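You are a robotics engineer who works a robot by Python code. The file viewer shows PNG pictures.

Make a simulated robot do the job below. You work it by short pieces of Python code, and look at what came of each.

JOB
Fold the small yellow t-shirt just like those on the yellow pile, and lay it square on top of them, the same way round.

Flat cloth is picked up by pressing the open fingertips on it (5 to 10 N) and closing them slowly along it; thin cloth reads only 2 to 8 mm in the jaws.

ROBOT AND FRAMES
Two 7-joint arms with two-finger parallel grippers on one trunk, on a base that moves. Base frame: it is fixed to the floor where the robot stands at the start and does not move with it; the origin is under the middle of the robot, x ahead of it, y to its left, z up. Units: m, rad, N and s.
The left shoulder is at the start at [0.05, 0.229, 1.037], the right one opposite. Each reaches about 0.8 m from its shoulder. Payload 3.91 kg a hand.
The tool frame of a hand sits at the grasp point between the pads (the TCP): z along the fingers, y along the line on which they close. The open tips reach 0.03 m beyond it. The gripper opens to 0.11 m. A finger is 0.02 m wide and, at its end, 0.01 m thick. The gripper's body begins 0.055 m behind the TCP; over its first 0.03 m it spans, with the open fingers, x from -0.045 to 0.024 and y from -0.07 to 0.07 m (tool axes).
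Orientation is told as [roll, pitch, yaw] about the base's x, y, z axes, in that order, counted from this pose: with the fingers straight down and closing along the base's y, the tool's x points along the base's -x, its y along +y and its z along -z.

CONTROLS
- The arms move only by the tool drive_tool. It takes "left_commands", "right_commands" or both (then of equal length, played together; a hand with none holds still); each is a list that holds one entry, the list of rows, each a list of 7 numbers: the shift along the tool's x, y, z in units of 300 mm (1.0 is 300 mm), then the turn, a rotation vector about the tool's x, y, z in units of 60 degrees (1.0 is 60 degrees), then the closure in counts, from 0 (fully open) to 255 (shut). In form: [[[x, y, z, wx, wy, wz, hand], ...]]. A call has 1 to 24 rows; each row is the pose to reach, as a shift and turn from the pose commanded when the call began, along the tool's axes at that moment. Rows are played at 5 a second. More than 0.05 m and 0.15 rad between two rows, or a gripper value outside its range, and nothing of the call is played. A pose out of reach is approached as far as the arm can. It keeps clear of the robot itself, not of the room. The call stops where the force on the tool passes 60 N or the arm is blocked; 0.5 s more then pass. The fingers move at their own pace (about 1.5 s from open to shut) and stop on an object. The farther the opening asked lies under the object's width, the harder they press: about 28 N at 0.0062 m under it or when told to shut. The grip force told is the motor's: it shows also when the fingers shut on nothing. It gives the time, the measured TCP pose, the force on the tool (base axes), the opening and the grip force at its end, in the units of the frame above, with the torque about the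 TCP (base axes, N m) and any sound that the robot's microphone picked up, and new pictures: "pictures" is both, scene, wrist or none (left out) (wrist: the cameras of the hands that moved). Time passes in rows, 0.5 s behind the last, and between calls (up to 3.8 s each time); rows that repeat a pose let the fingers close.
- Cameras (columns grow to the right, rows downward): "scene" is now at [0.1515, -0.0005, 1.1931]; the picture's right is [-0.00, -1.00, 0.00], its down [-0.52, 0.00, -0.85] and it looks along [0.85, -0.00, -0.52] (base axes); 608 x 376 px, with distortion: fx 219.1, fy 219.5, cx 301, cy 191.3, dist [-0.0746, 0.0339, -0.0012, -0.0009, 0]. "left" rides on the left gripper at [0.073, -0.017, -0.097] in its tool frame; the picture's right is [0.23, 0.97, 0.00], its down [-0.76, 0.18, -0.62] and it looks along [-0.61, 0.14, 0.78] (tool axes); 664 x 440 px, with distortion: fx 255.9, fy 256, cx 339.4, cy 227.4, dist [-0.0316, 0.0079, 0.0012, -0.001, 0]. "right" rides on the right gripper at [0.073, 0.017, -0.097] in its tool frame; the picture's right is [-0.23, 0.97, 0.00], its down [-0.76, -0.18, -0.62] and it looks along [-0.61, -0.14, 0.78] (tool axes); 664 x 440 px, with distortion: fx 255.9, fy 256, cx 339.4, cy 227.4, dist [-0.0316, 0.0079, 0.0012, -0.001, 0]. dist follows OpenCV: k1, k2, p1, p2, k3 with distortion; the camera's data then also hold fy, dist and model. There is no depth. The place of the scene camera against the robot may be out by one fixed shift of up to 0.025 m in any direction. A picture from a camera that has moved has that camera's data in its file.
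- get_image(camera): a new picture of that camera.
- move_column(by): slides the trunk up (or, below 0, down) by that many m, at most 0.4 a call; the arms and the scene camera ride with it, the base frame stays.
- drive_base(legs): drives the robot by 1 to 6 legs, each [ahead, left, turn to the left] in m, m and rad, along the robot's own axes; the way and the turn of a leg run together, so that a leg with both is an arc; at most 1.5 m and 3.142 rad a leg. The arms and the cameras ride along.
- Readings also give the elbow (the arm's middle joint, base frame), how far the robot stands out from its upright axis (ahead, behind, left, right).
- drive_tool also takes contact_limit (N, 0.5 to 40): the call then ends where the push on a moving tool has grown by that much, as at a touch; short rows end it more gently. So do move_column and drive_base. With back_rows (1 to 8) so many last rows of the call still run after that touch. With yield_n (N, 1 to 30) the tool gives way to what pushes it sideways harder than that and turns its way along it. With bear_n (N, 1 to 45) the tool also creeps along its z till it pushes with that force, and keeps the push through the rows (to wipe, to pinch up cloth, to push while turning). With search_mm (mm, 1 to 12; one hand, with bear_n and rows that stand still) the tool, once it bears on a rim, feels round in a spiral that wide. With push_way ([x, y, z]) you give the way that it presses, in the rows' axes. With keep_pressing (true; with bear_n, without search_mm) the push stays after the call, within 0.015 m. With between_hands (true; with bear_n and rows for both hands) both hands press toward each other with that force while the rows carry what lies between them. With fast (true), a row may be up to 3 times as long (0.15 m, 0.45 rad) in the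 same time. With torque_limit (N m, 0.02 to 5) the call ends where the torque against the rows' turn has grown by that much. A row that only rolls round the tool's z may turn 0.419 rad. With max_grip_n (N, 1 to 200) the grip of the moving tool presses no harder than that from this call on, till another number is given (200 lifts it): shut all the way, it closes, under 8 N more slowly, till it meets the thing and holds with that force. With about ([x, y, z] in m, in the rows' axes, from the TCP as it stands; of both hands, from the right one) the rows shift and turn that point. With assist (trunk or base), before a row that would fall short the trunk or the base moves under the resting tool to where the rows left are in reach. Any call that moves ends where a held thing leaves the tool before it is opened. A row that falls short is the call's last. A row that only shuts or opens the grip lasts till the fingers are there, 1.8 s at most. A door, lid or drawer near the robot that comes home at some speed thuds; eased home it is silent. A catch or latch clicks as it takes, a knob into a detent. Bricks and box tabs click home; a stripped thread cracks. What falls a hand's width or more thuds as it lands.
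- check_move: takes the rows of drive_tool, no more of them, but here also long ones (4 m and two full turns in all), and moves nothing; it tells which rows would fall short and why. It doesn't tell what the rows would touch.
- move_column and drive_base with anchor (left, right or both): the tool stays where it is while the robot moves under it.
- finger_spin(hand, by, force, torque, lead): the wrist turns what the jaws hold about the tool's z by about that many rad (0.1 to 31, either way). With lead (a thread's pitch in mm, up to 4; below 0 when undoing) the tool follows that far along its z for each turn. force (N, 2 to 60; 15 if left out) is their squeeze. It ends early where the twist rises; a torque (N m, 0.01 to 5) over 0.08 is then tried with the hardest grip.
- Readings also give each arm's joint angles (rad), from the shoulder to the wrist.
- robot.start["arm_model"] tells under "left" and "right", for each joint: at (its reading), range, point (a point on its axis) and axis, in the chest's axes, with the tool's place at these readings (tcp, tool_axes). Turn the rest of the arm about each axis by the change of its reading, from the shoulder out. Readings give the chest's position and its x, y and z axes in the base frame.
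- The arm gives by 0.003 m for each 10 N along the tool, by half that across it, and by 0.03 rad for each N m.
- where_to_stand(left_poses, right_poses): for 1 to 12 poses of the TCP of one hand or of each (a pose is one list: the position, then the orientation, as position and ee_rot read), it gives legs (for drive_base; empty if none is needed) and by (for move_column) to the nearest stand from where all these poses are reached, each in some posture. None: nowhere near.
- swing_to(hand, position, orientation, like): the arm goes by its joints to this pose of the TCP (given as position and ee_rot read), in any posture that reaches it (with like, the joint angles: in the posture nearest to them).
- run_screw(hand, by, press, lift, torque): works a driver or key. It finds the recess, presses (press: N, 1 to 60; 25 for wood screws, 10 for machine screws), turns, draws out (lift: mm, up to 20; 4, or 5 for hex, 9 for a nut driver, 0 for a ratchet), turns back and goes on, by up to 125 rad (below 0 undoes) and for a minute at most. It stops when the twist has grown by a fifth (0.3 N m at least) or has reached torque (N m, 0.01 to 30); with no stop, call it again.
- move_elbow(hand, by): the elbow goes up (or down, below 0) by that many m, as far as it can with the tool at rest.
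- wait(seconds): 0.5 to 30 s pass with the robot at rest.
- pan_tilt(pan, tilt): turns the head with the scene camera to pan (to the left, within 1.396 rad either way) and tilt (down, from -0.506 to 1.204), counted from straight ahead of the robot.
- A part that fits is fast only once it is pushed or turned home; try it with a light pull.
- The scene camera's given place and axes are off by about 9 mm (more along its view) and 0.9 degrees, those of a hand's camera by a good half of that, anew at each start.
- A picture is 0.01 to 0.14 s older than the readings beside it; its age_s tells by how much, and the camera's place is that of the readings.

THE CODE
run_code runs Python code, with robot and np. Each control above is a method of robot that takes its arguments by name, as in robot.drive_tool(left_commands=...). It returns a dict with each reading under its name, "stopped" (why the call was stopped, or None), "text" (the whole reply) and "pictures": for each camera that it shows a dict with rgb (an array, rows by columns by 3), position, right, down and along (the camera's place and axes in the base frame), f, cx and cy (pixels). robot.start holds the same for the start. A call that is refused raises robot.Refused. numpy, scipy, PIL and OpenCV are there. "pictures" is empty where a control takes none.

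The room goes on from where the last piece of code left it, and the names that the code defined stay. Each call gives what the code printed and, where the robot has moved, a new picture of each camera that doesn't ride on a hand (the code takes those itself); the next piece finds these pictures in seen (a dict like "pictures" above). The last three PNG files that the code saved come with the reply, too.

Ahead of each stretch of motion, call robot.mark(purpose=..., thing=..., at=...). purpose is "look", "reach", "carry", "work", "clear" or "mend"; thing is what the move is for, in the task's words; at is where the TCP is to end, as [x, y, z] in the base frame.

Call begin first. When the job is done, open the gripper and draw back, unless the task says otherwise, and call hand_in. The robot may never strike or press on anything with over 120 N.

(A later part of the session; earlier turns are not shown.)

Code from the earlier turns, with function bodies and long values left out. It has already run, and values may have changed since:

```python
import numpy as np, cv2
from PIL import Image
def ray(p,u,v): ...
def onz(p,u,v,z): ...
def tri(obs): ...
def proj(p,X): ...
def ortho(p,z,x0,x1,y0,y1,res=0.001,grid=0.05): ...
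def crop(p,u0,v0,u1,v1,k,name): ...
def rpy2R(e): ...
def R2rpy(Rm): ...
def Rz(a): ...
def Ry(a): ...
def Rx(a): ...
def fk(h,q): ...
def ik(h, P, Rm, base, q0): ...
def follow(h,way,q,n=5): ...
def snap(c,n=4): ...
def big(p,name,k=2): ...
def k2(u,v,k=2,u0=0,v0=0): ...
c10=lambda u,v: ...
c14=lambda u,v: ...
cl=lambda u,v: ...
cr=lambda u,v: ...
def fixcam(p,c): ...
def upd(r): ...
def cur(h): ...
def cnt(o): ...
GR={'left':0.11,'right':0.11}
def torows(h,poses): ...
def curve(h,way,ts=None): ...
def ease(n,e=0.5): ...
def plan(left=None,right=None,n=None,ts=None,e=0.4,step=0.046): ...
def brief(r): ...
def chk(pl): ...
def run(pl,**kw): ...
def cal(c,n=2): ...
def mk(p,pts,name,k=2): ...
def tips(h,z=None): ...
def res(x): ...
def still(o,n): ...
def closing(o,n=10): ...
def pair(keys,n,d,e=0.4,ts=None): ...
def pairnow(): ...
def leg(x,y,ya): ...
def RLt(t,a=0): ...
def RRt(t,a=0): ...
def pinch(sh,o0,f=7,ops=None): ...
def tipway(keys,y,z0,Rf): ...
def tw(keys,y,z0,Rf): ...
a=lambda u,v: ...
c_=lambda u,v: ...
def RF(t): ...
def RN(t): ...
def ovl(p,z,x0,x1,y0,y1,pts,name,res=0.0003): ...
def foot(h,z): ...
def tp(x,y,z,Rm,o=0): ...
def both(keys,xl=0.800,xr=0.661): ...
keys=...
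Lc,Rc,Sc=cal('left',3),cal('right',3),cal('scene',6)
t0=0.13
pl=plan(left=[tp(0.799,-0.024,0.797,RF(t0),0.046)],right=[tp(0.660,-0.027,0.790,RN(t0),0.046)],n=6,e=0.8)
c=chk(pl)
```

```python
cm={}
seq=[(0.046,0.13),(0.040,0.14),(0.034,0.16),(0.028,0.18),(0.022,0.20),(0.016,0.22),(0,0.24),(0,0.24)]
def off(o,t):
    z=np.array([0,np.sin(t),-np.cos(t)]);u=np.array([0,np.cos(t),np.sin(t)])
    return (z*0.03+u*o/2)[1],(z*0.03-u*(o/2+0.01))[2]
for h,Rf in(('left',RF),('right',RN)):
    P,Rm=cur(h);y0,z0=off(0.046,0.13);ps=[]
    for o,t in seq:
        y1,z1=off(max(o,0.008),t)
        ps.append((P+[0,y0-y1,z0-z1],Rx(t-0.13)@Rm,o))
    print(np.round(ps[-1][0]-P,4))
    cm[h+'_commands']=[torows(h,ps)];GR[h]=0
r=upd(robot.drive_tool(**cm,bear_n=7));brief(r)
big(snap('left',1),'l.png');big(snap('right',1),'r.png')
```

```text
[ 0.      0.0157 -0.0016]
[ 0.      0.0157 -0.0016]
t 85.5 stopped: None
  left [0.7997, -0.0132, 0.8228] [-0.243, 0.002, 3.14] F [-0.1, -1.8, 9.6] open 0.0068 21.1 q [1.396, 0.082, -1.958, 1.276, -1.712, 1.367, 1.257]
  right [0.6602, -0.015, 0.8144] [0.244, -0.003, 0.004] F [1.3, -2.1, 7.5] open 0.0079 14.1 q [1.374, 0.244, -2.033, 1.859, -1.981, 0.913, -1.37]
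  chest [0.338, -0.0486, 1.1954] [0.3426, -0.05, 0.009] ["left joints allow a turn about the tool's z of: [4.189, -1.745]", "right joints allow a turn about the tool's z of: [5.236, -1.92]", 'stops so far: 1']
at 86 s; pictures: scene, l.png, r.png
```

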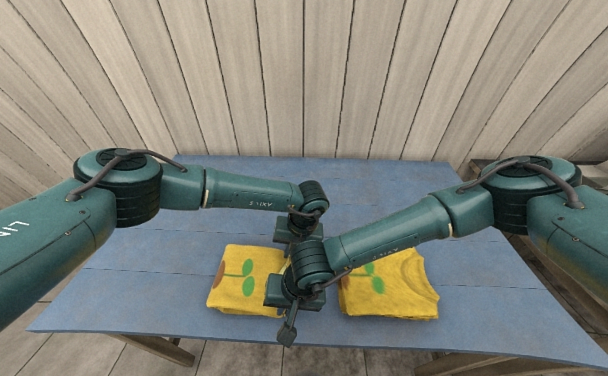

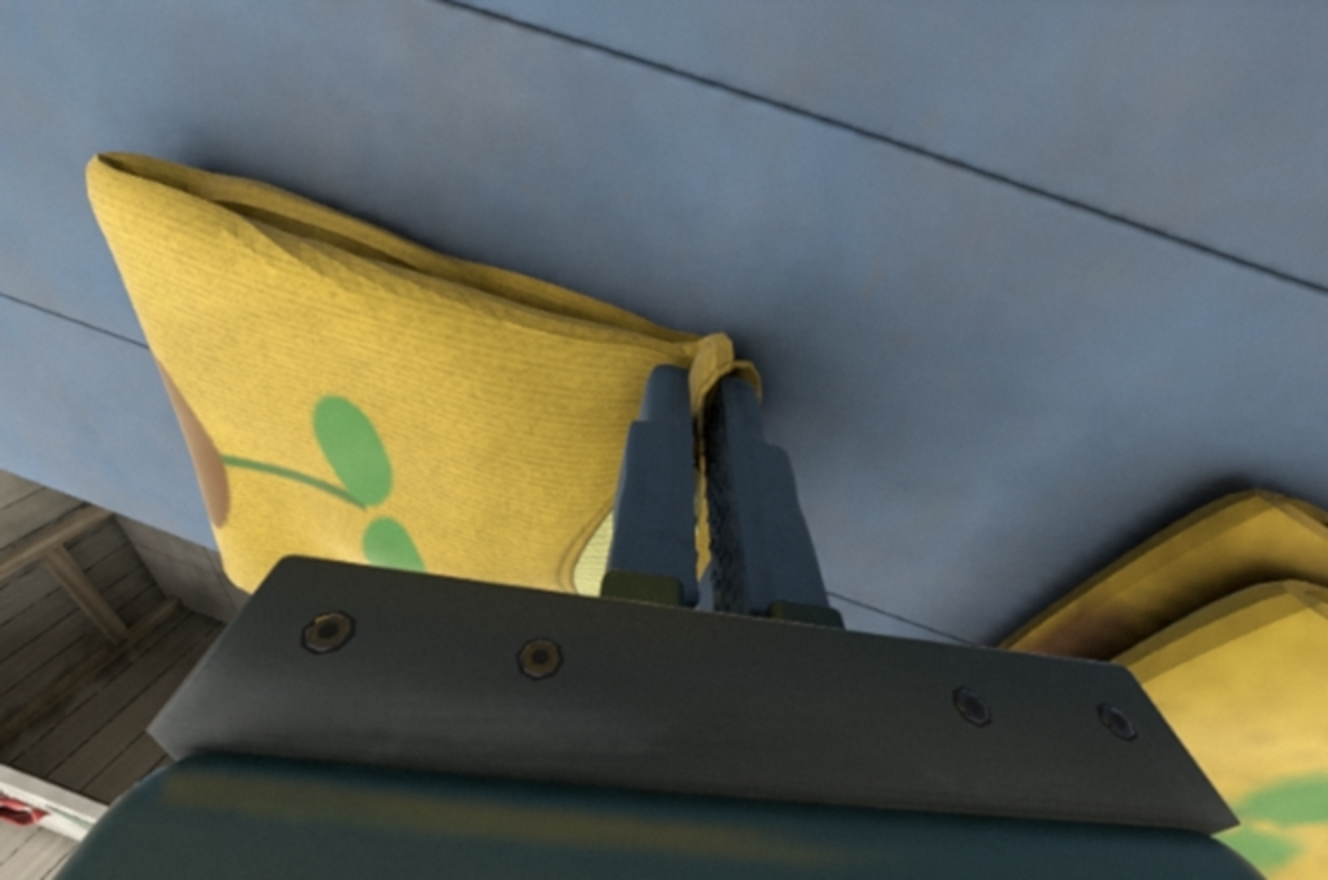

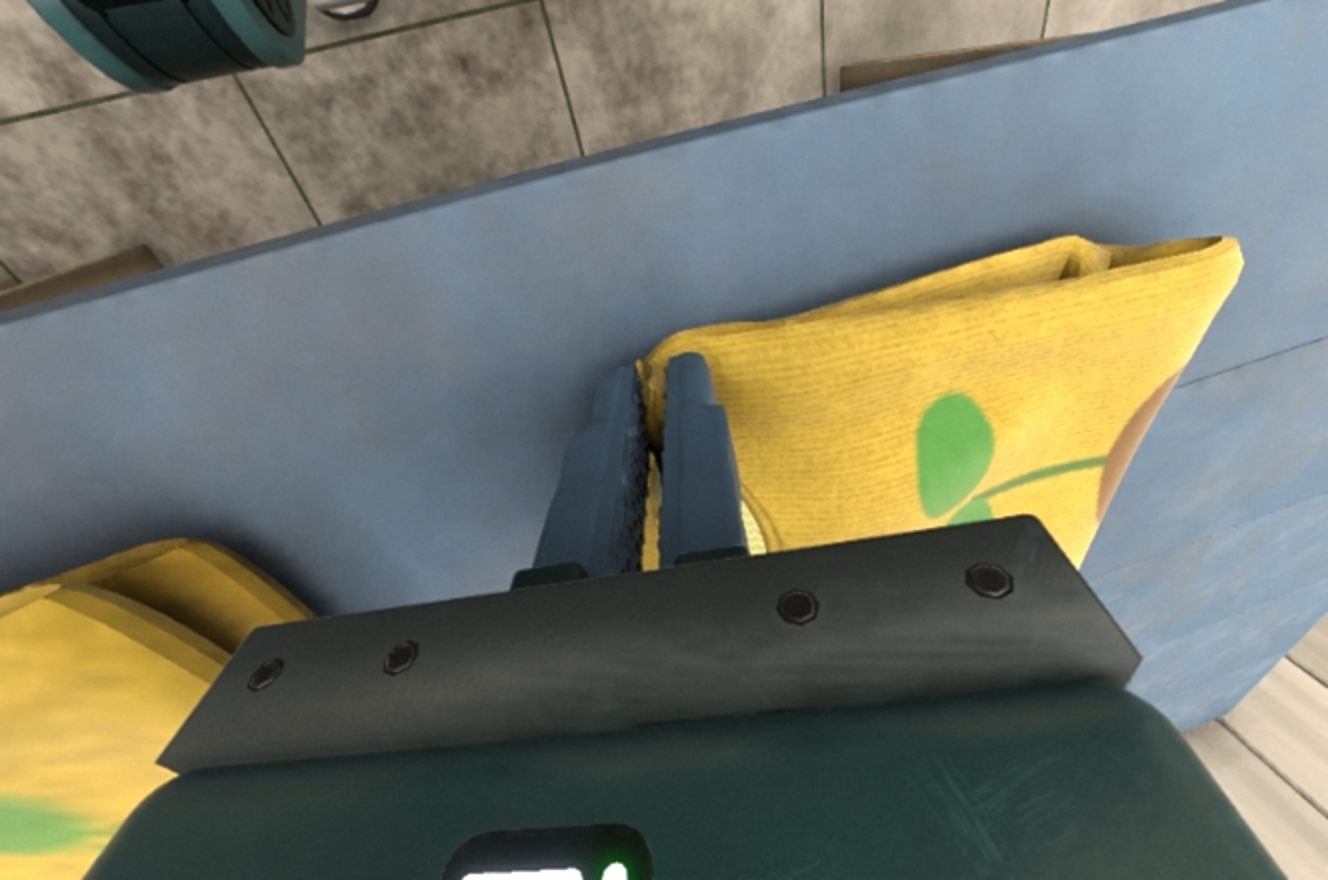

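```python
crop(snap('left',3),300,140,420,240,8,'l0.png')
robot.mark(purpose="carry",thing="folded t-shirt onto the pile",at=[0.80,-0.33,0.86])
PL0,PR0=cur('left')[0],cur('right')[0]
pl=plan(left=[(PL0+[0,-0.003,0.03],RF(0.27),0)],right=[(PR0+[0,-0.003,0.032],RN(0.27),0)],n=5,e=0.8)
run(pl)
crop(snap('left',3),200,80,460,260,5,'l.png');crop(snap('right',3),220,80,480,260,5,'r.png')
```

```text
t 87.0 stopped: None
  left [0.799, -0.0143, 0.8488] [-0.267, 0.0, 3.141] F [0.1, 0.0, -0.2] open 0.0067 20.7 q [1.445, 0.082, -1.941, 1.316, -1.686, 1.428, 1.274]
  right [0.6603, -0.0177, 0.8444] [0.263, 0.005, -0.005] F [0.3, 0.1, -0.1] open 0.0068 11.7 q [1.426, 0.286, -1.993, 1.93, -1.936, 0.935, -1.365]
  chest [0.3388, -0.048, 1.1953] [0.3426, -0.05, 0.009] ["left joints allow a turn about the tool's z of: [4.189, -1.745]", "right joints allow a turn about the tool's z of: [5.236, -1.92]", 'stops so far: 1']
at 88 s; pictures: scene, l0.png, l.png, r.png
```

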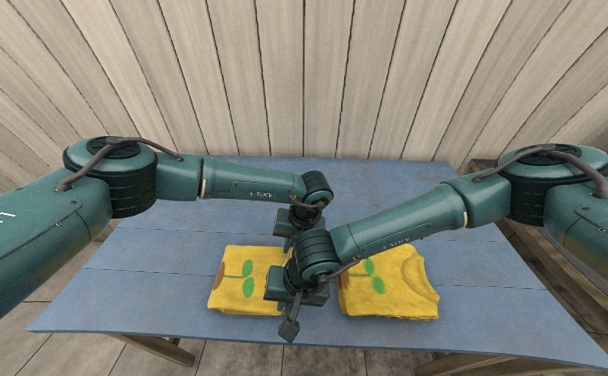

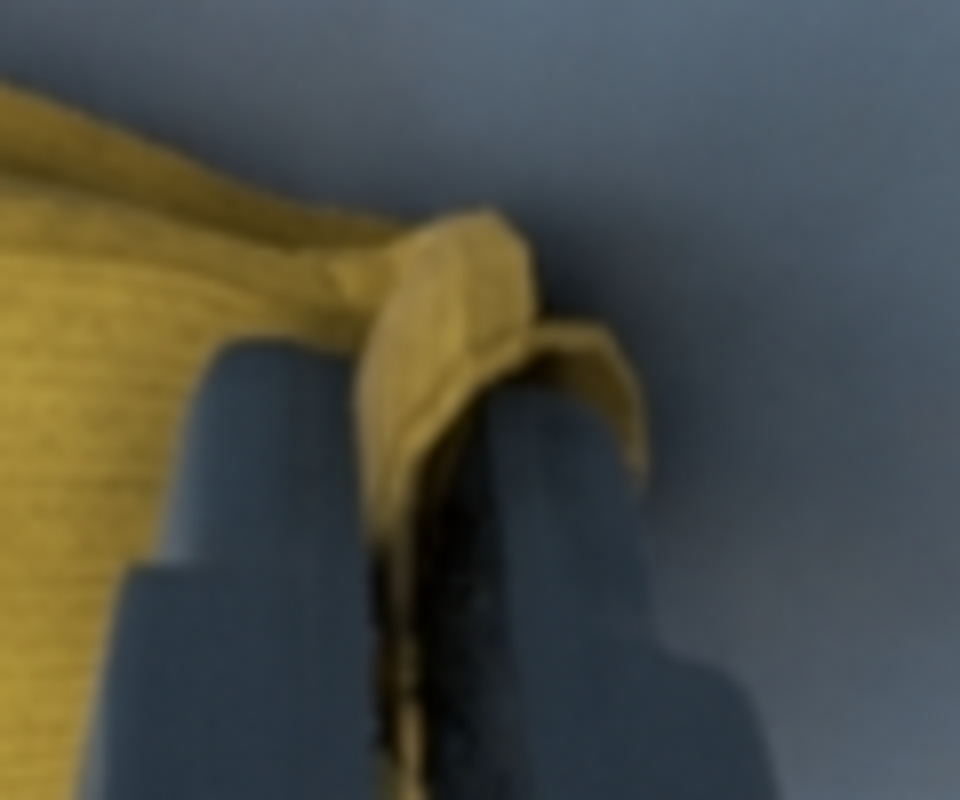

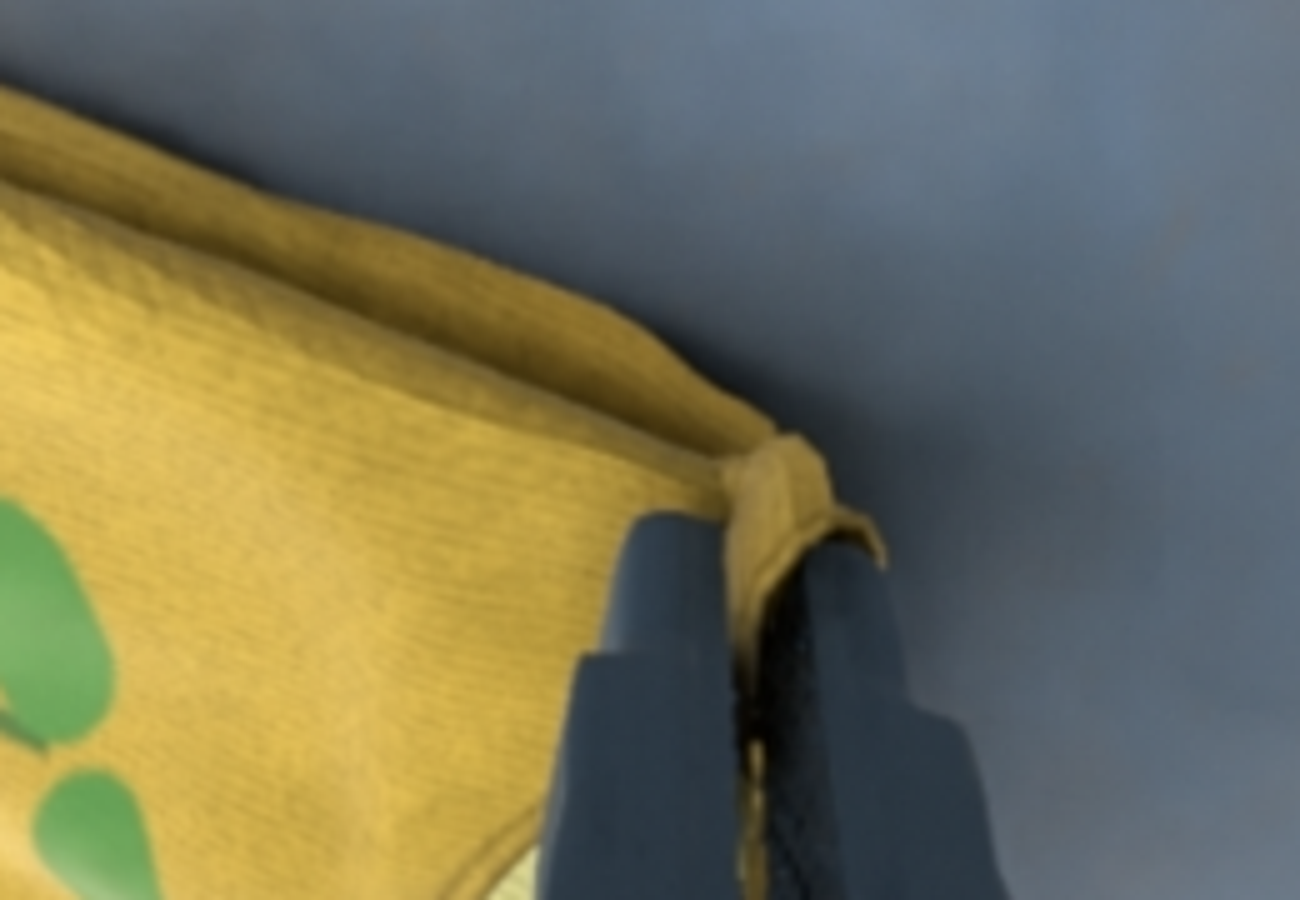

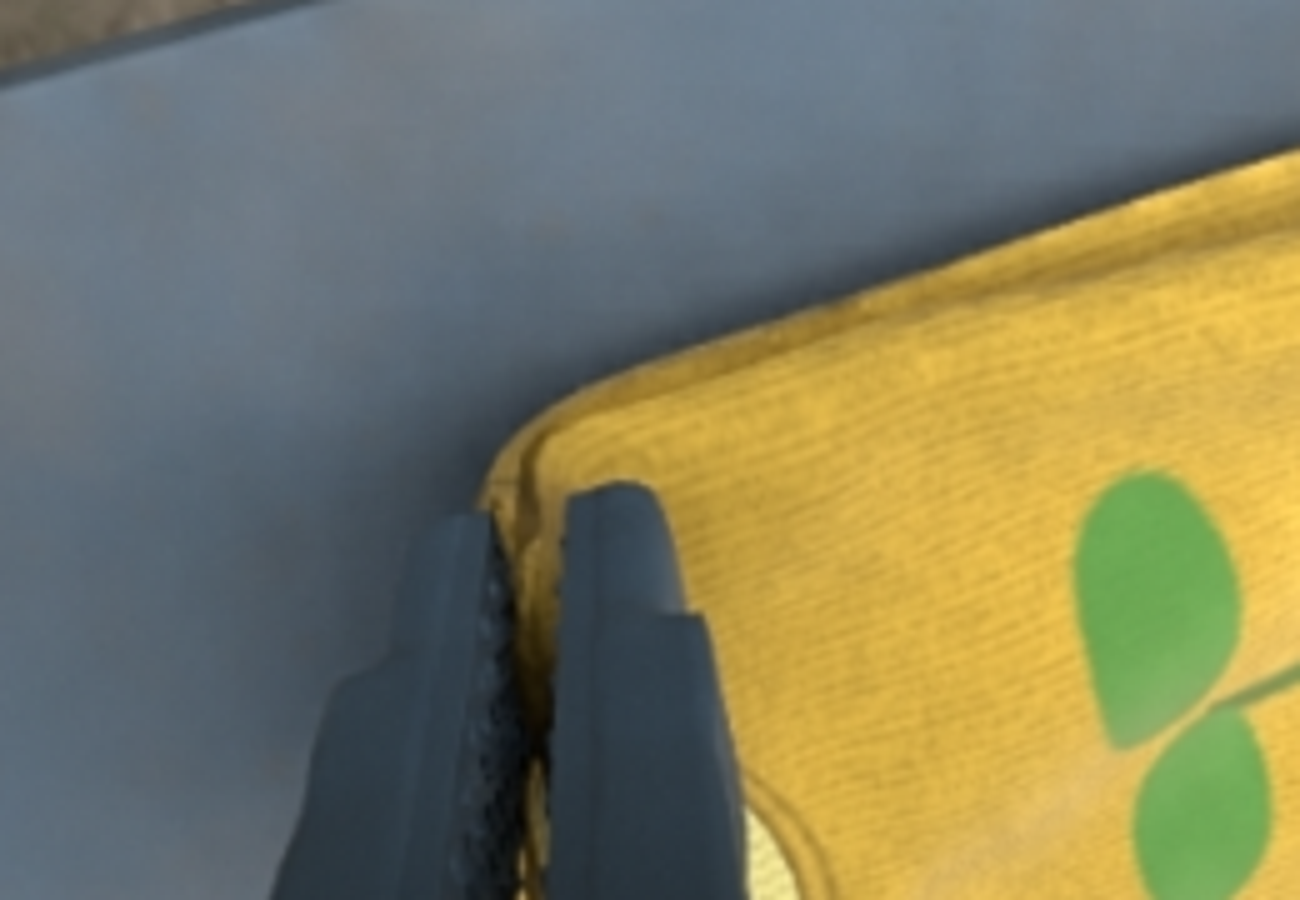

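```python
Ld,Sd=cal('left',4),cal('scene',6)
pts=[[0.8115,-0.026,0.79],[0.8125,0.0,0.79],[0.8135,0.03,0.79],[0.8145,0.06,0.79],[0.816,0.1,0.79],[0.79,-0.026,0.79],[0.77,-0.026,0.79]]
mk(Ld,pts,'l.png',k=5);Image.open('l.png').crop((1000,400,2300,1300)).save('l.png')
big(Ld,'l2.png');crop(Sd,195,225,345,335,8,'s.png')
```

```text
at 93 s; pictures: l.png, l2.png, s.png
```

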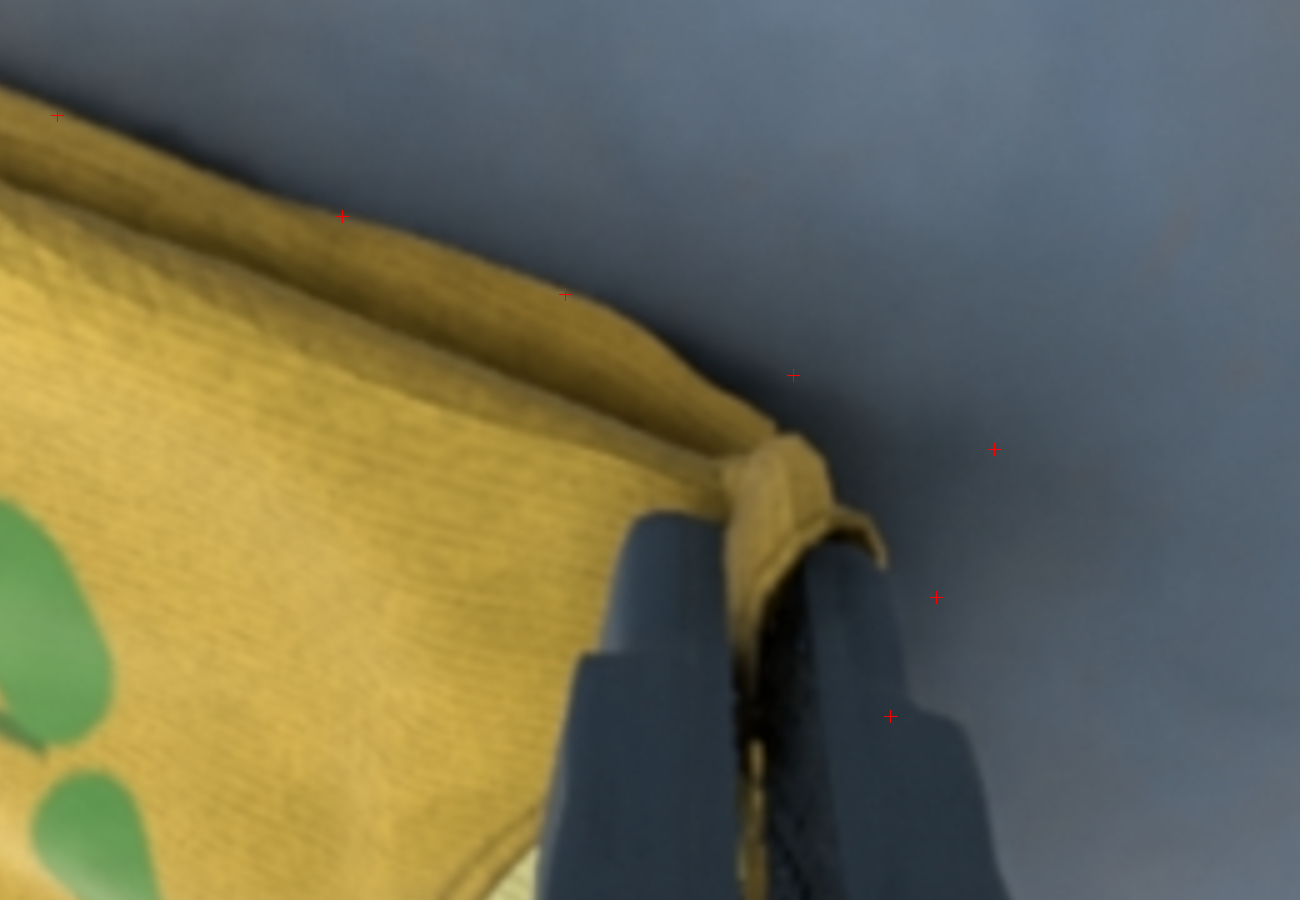

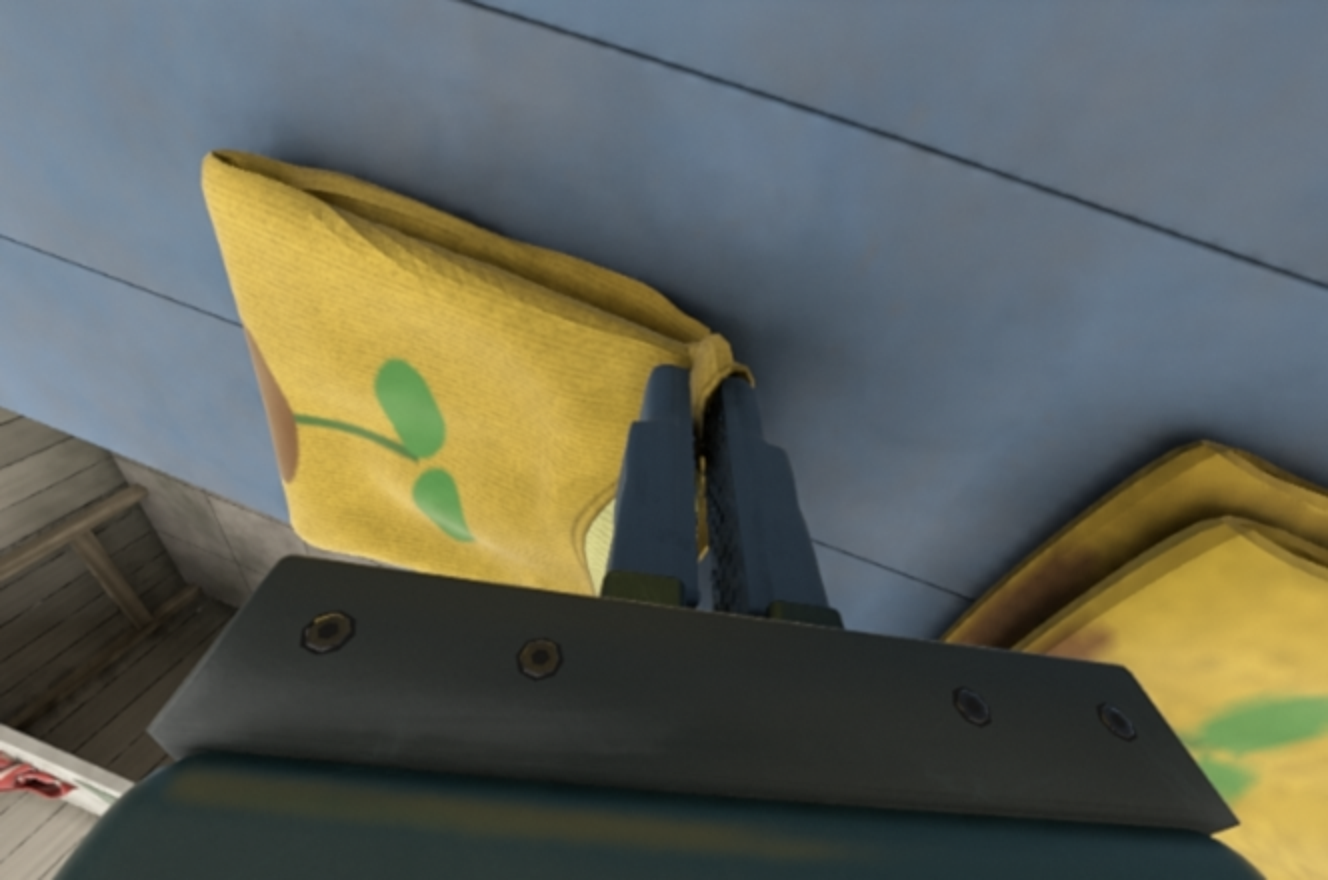

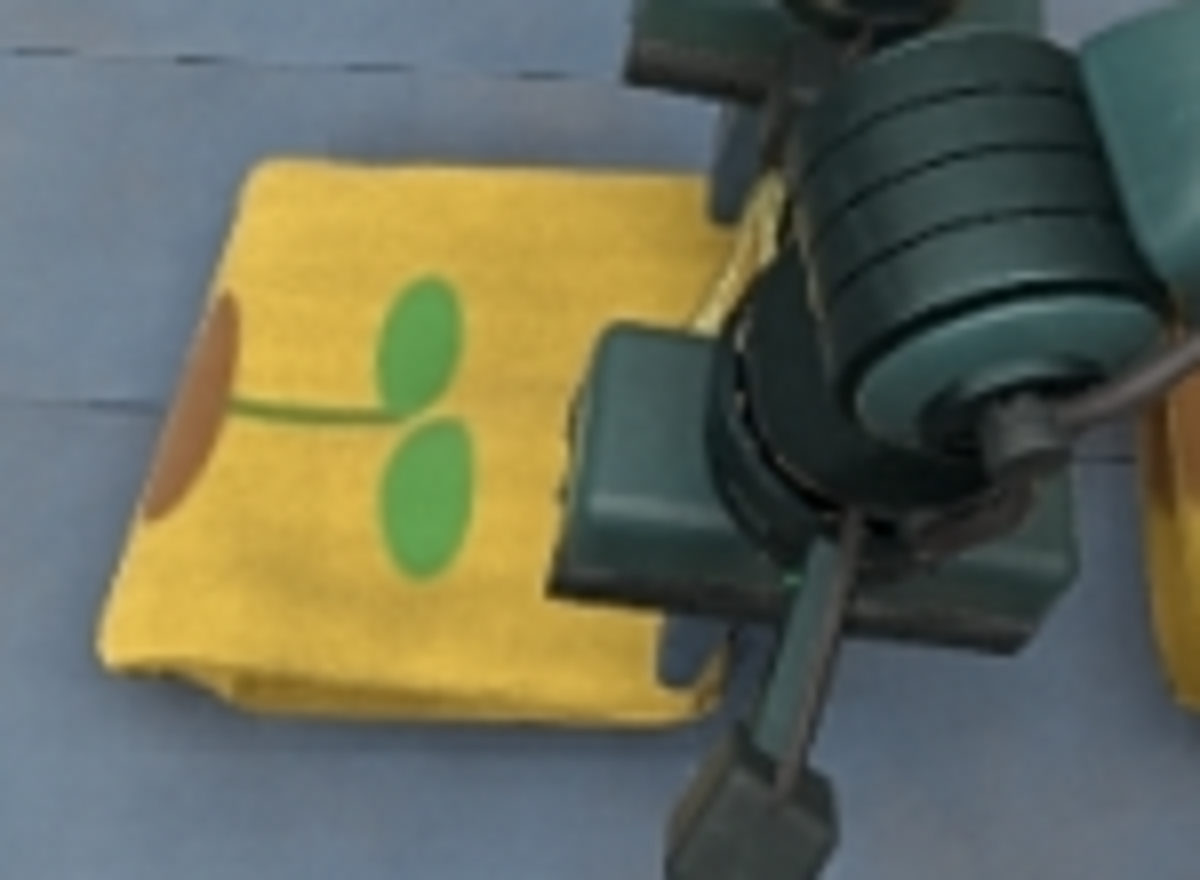

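```python
pl=plan(**both([(0.025,0.11,0.27,0),(0.085,0.20,0.25,0)],xl=0.798,xr=0.658),n=10,ts=[0,0.45,1],e=0.6)
c=chk(pl)
if 'every row' in c['text']: run(pl)
big(snap('left',2),'l.png');big(snap('right',2),'r.png');big(snap('scene',2),'s.png')
```

```text
10 rows: every row is in reach
t 99.1 stopped: None
  left [0.7987, 0.0772, 1.0167] [-0.255, -0.007, 3.14] F [-0.2, -0.5, -0.4] open 0.0067 20.6 q [1.754, 0.435, -1.791, 1.663, -1.504, 1.655, 1.187]
  right [0.6579, 0.0776, 1.0108] [0.253, 0.003, -0.001] F [0.8, -0.2, -0.5] open 0.0068 11.6 q [1.695, 0.038, -1.679, 1.817, -1.527, 1.194, -1.351]
  chest [0.3389, -0.0479, 1.1953] [0.3426, -0.05, 0.009] ["left joints allow a turn about the tool's z of: [4.189, -1.745]", "right joints allow a turn about the tool's z of: [4.363, -1.571]", 'stops so far: 1']
at 101 s; pictures: scene, l.png, r.png, s.png
```

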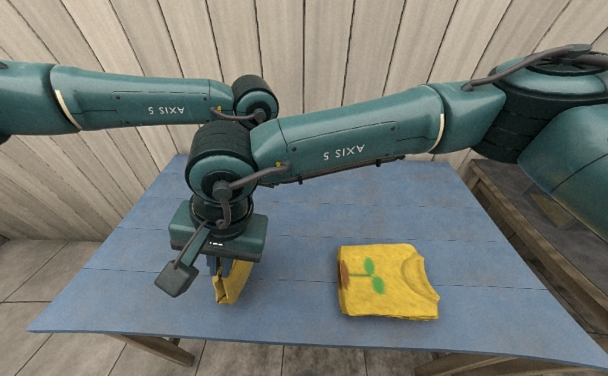

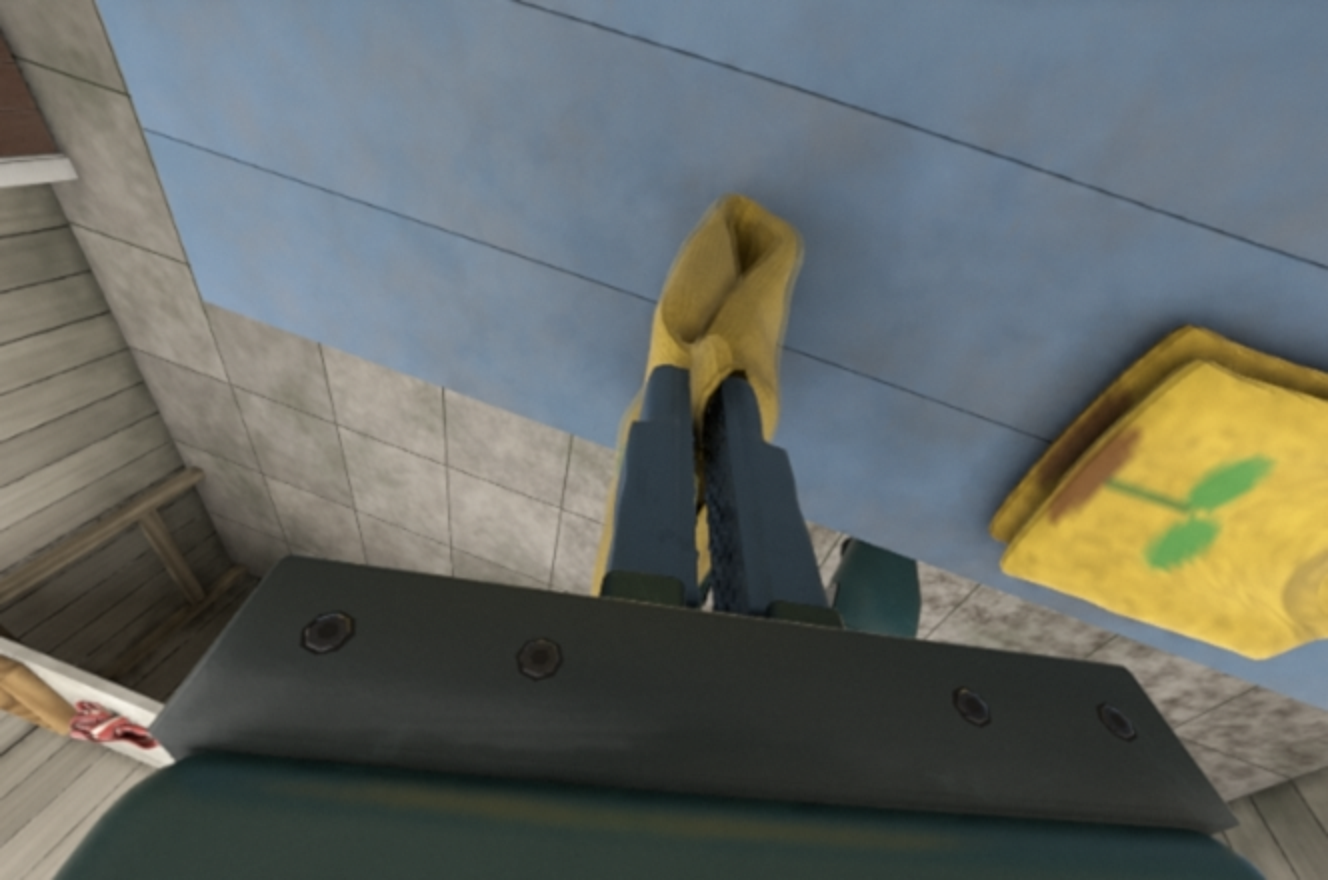

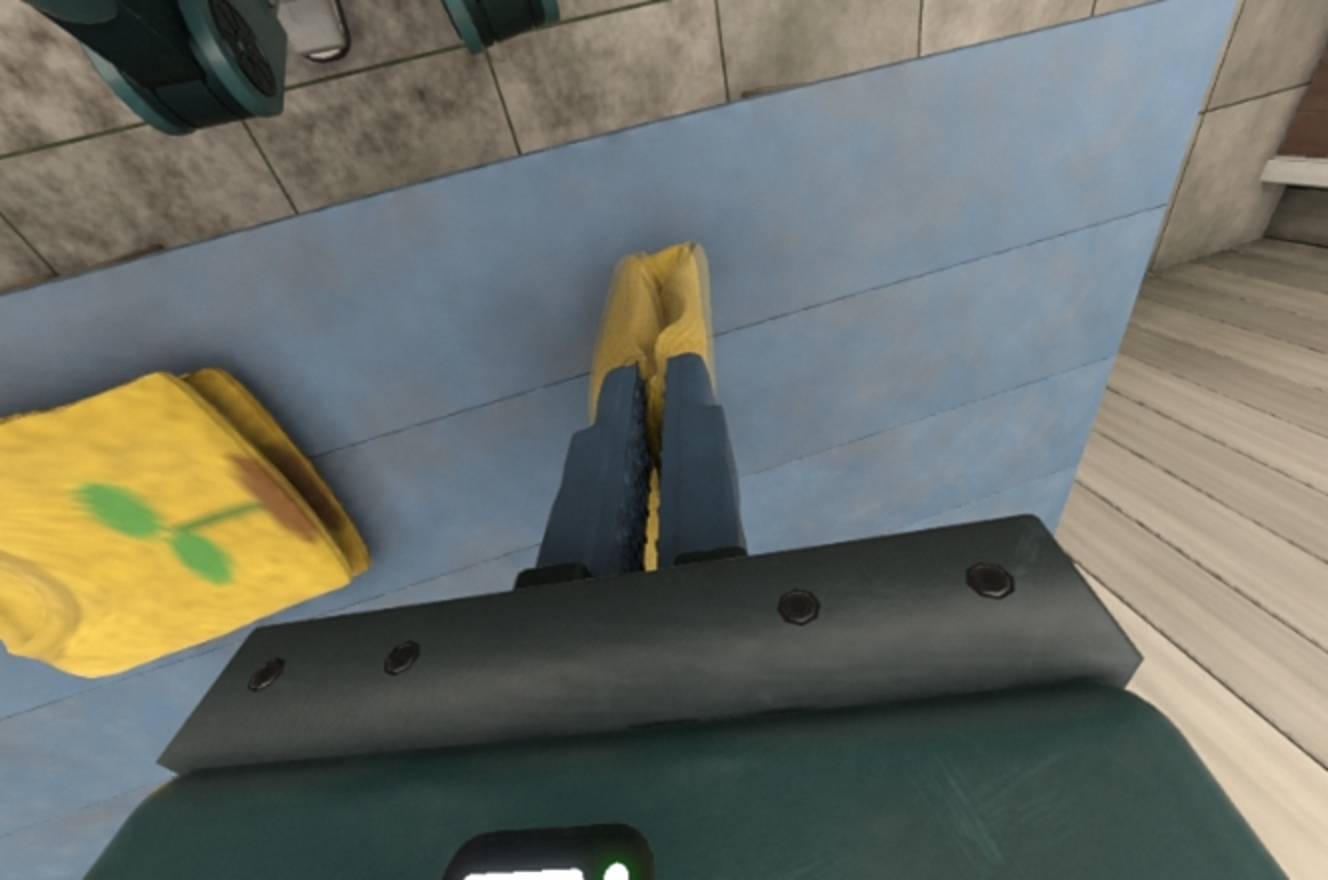

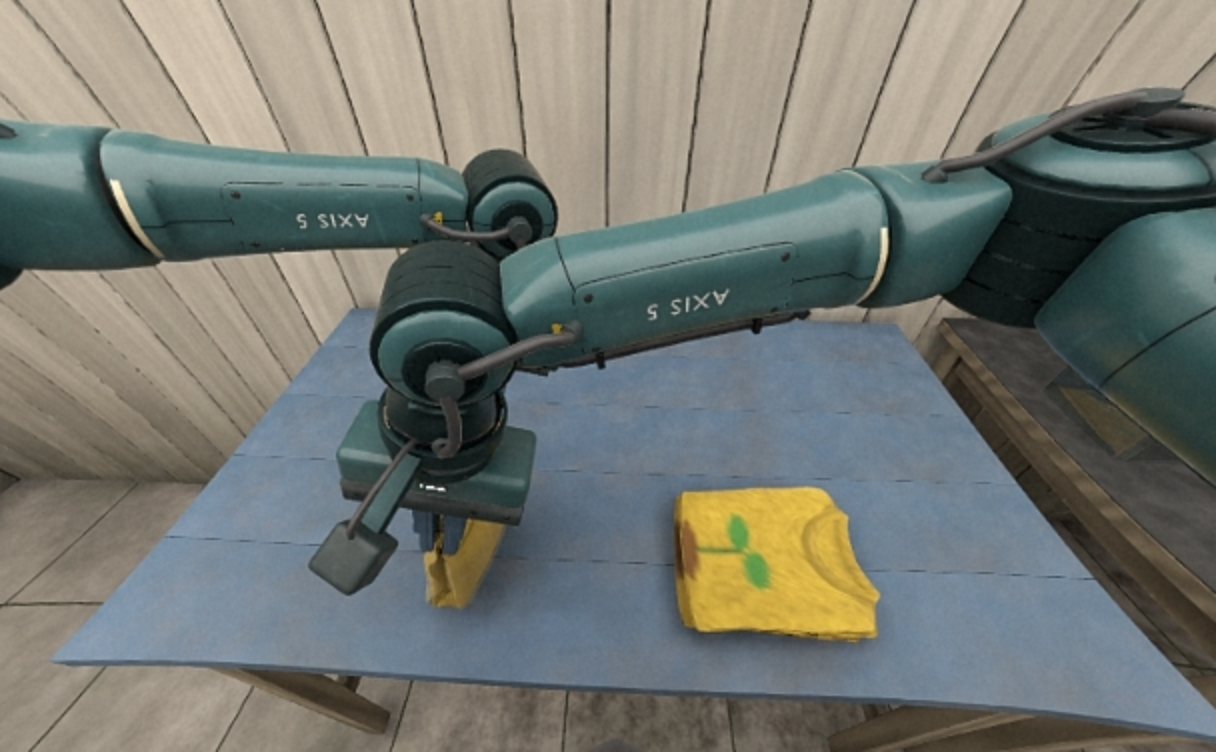

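```python
r=upd(robot.drive_base(legs=[leg(0.3426,-0.255,0.009)]));brief(r)
big(snap('left',2),'l.png');big(snap('right',2),'r.png');big(snap('scene',2),'s.png')
HP=0.035
plA=plan(**both([(-0.165,HP+0.137,0.3,0),(-0.22,HP+0.087,0.35,0),(-0.27,HP+0.045,0.38,0),(-0.295,HP+0.026,0.4,0)],xl=0.797,xr=0.657),n=16,ts=[0,0.22,0.52,0.8,1],e=0.5)
c=chk(plA)
```

```text
t 107.0 stopped: None
  left [0.7991, -0.1288, 1.0166] [-0.255, -0.007, 3.142] F [-0.2, -0.5, -0.5] open 0.0067 20.5 q [1.754, 0.435, -1.791, 1.663, -1.504, 1.655, 1.189]
  right [0.6579, -0.1291, 1.0101] [0.253, 0.003, 0.0] F [1.0, -0.1, -0.5] open 0.0068 11.4 q [1.693, 0.042, -1.679, 1.822, -1.531, 1.192, -1.349]
  chest [0.3393, -0.2544, 1.1952] [0.3368, -0.2532, 0.01] ['stops so far: 1']
16 rows: every row is in reach
at 109 s; pictures: scene, l.png, r.png, s.png
```

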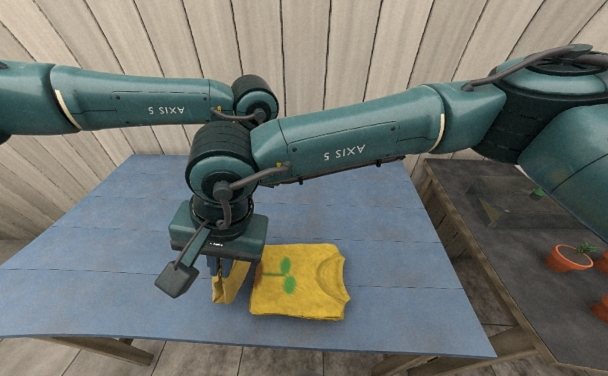

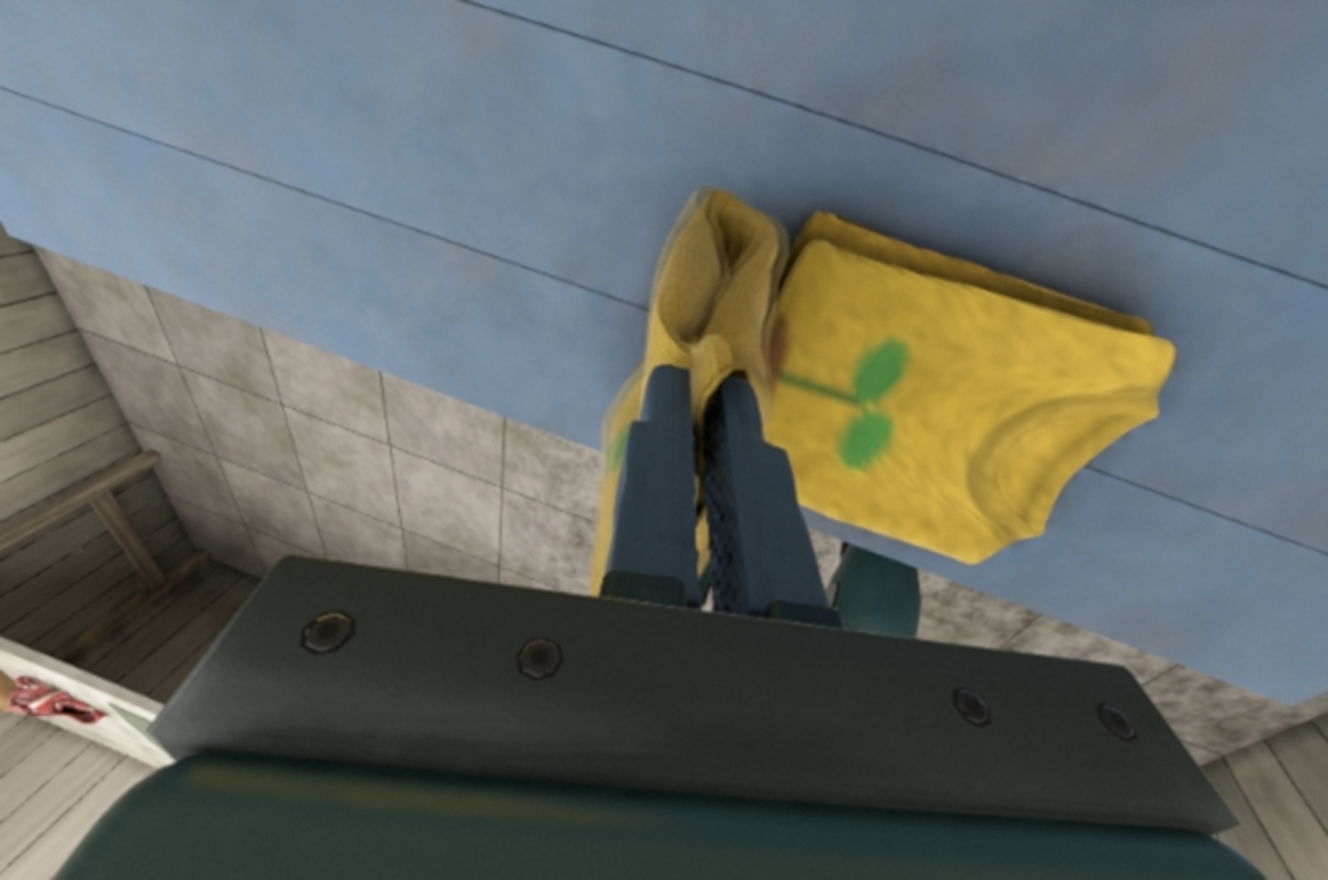

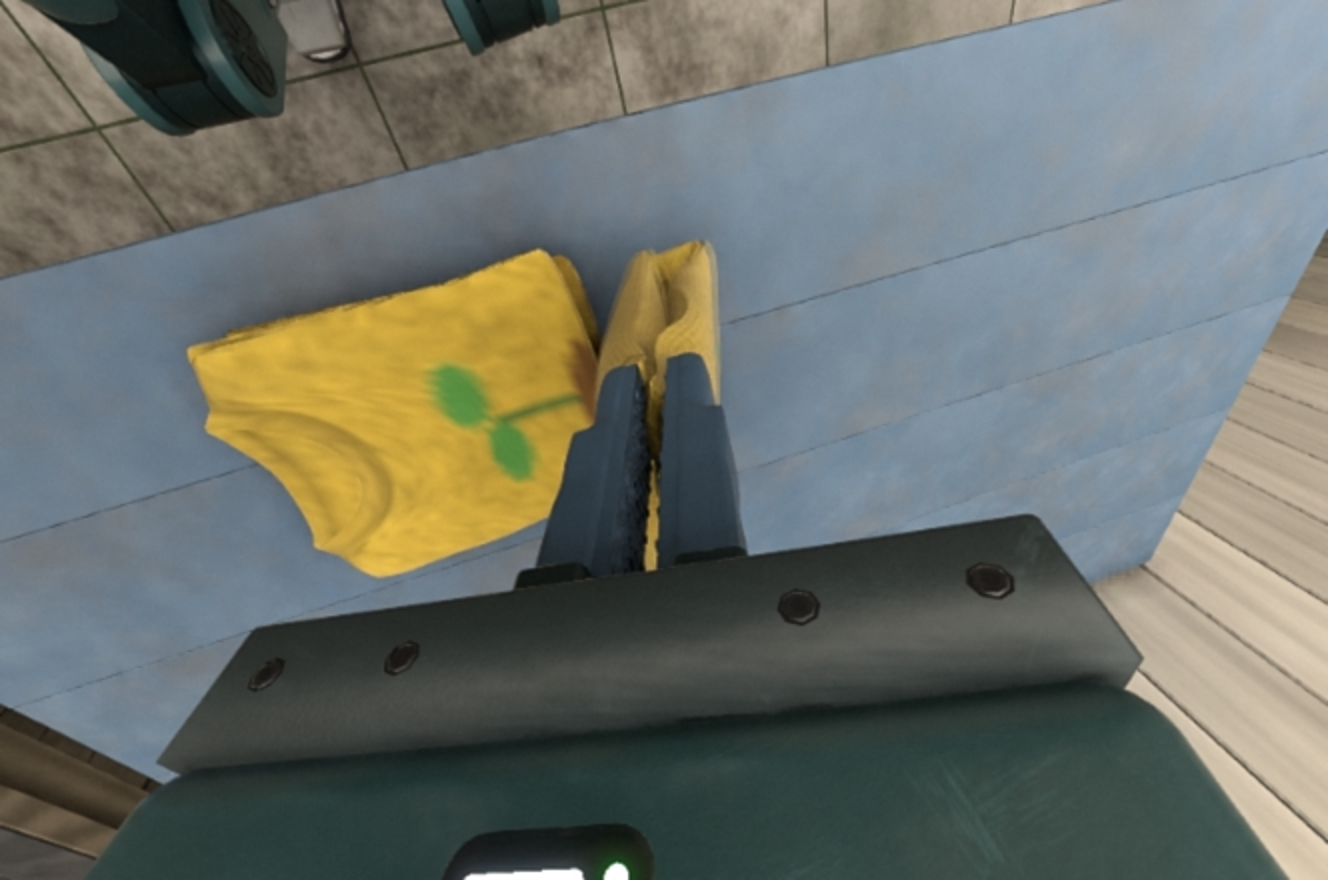

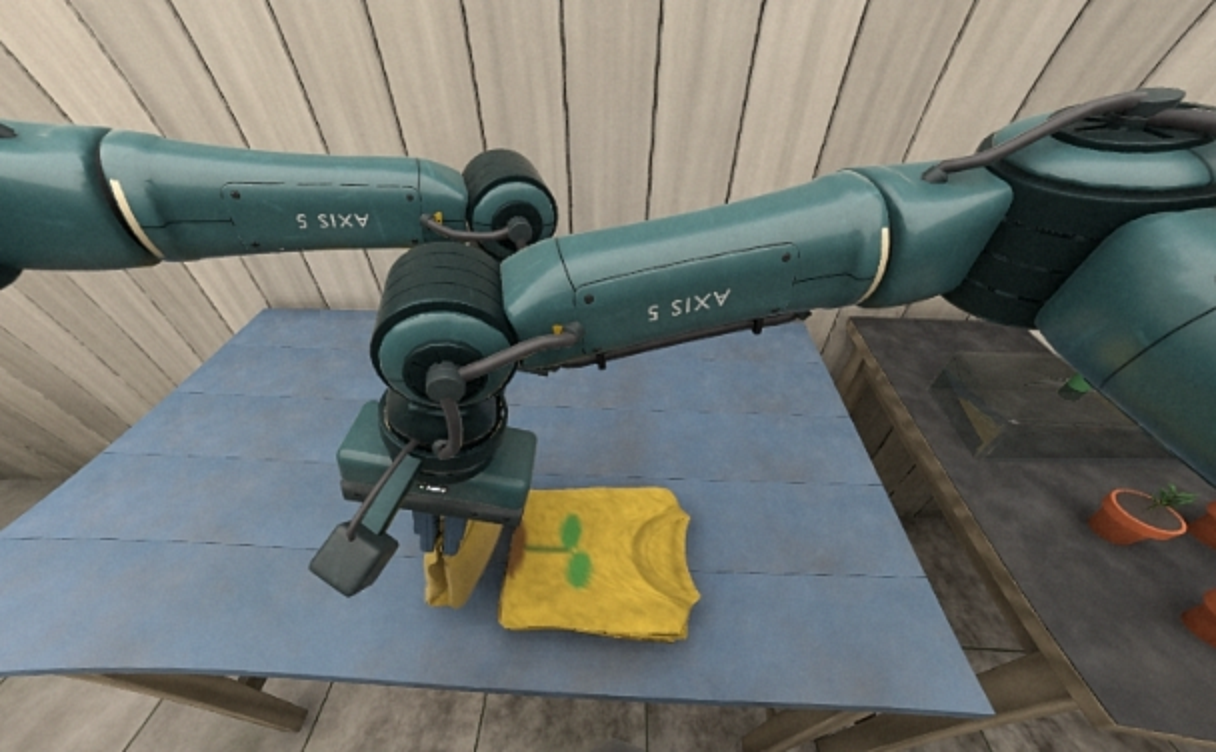

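```python
Se=cal('scene',6)
plA=plan(**both([(-0.17,HP+0.148,0.3,0),(-0.225,HP+0.098,0.35,0),(-0.272,HP+0.05,0.38,0),(-0.295,HP+0.028,0.4,0)],xl=0.797,xr=0.657),n=18,ts=[0,0.22,0.52,0.8,1],e=0.5)
c=chk(plA)
if 'every row' in c['text']: run(plA)
Lf,Rf_,Sf=cal('left',3),cal('right',3),cal('scene',6)
big(Lf,'l.png');big(Rf_,'r.png')
Image.fromarray(np.hstack([ortho(Se,0.819,0.58,0.88,-0.4,-0.08,res=0.0004,grid=0.02),ortho(Sf,0.835,0.58,0.88,-0.4,-0.08,res=0.0004,grid=0.02)])).save('o.png')
```

```text
18 rows: every row is in reach
t 112.9 stopped: None
  left [0.7972, -0.3072, 0.878] [-0.398, -0.003, 3.142] F [0.6, 0.1, 0.2] open 0.0067 20.0 q [1.442, -0.269, -1.93, 0.944, -1.616, 1.609, 1.227]
  right [0.657, -0.308, 0.8718] [0.402, -0.004, 0.005] F [0.1, 0.1, 0.0] open 0.0068 11.0 q [1.435, 0.686, -1.983, 2.171, -1.969, 0.831, -1.553]
  chest [0.3394, -0.2551, 1.1953] [0.3368, -0.2535, 0.01] ["left joints allow a turn about the tool's z of: [4.189, -1.745]", "right joints allow a turn about the tool's z of: [5.411, -1.92]", 'stops so far: 1']
at 114 s; pictures: scene, l.png, r.png, o.png
```

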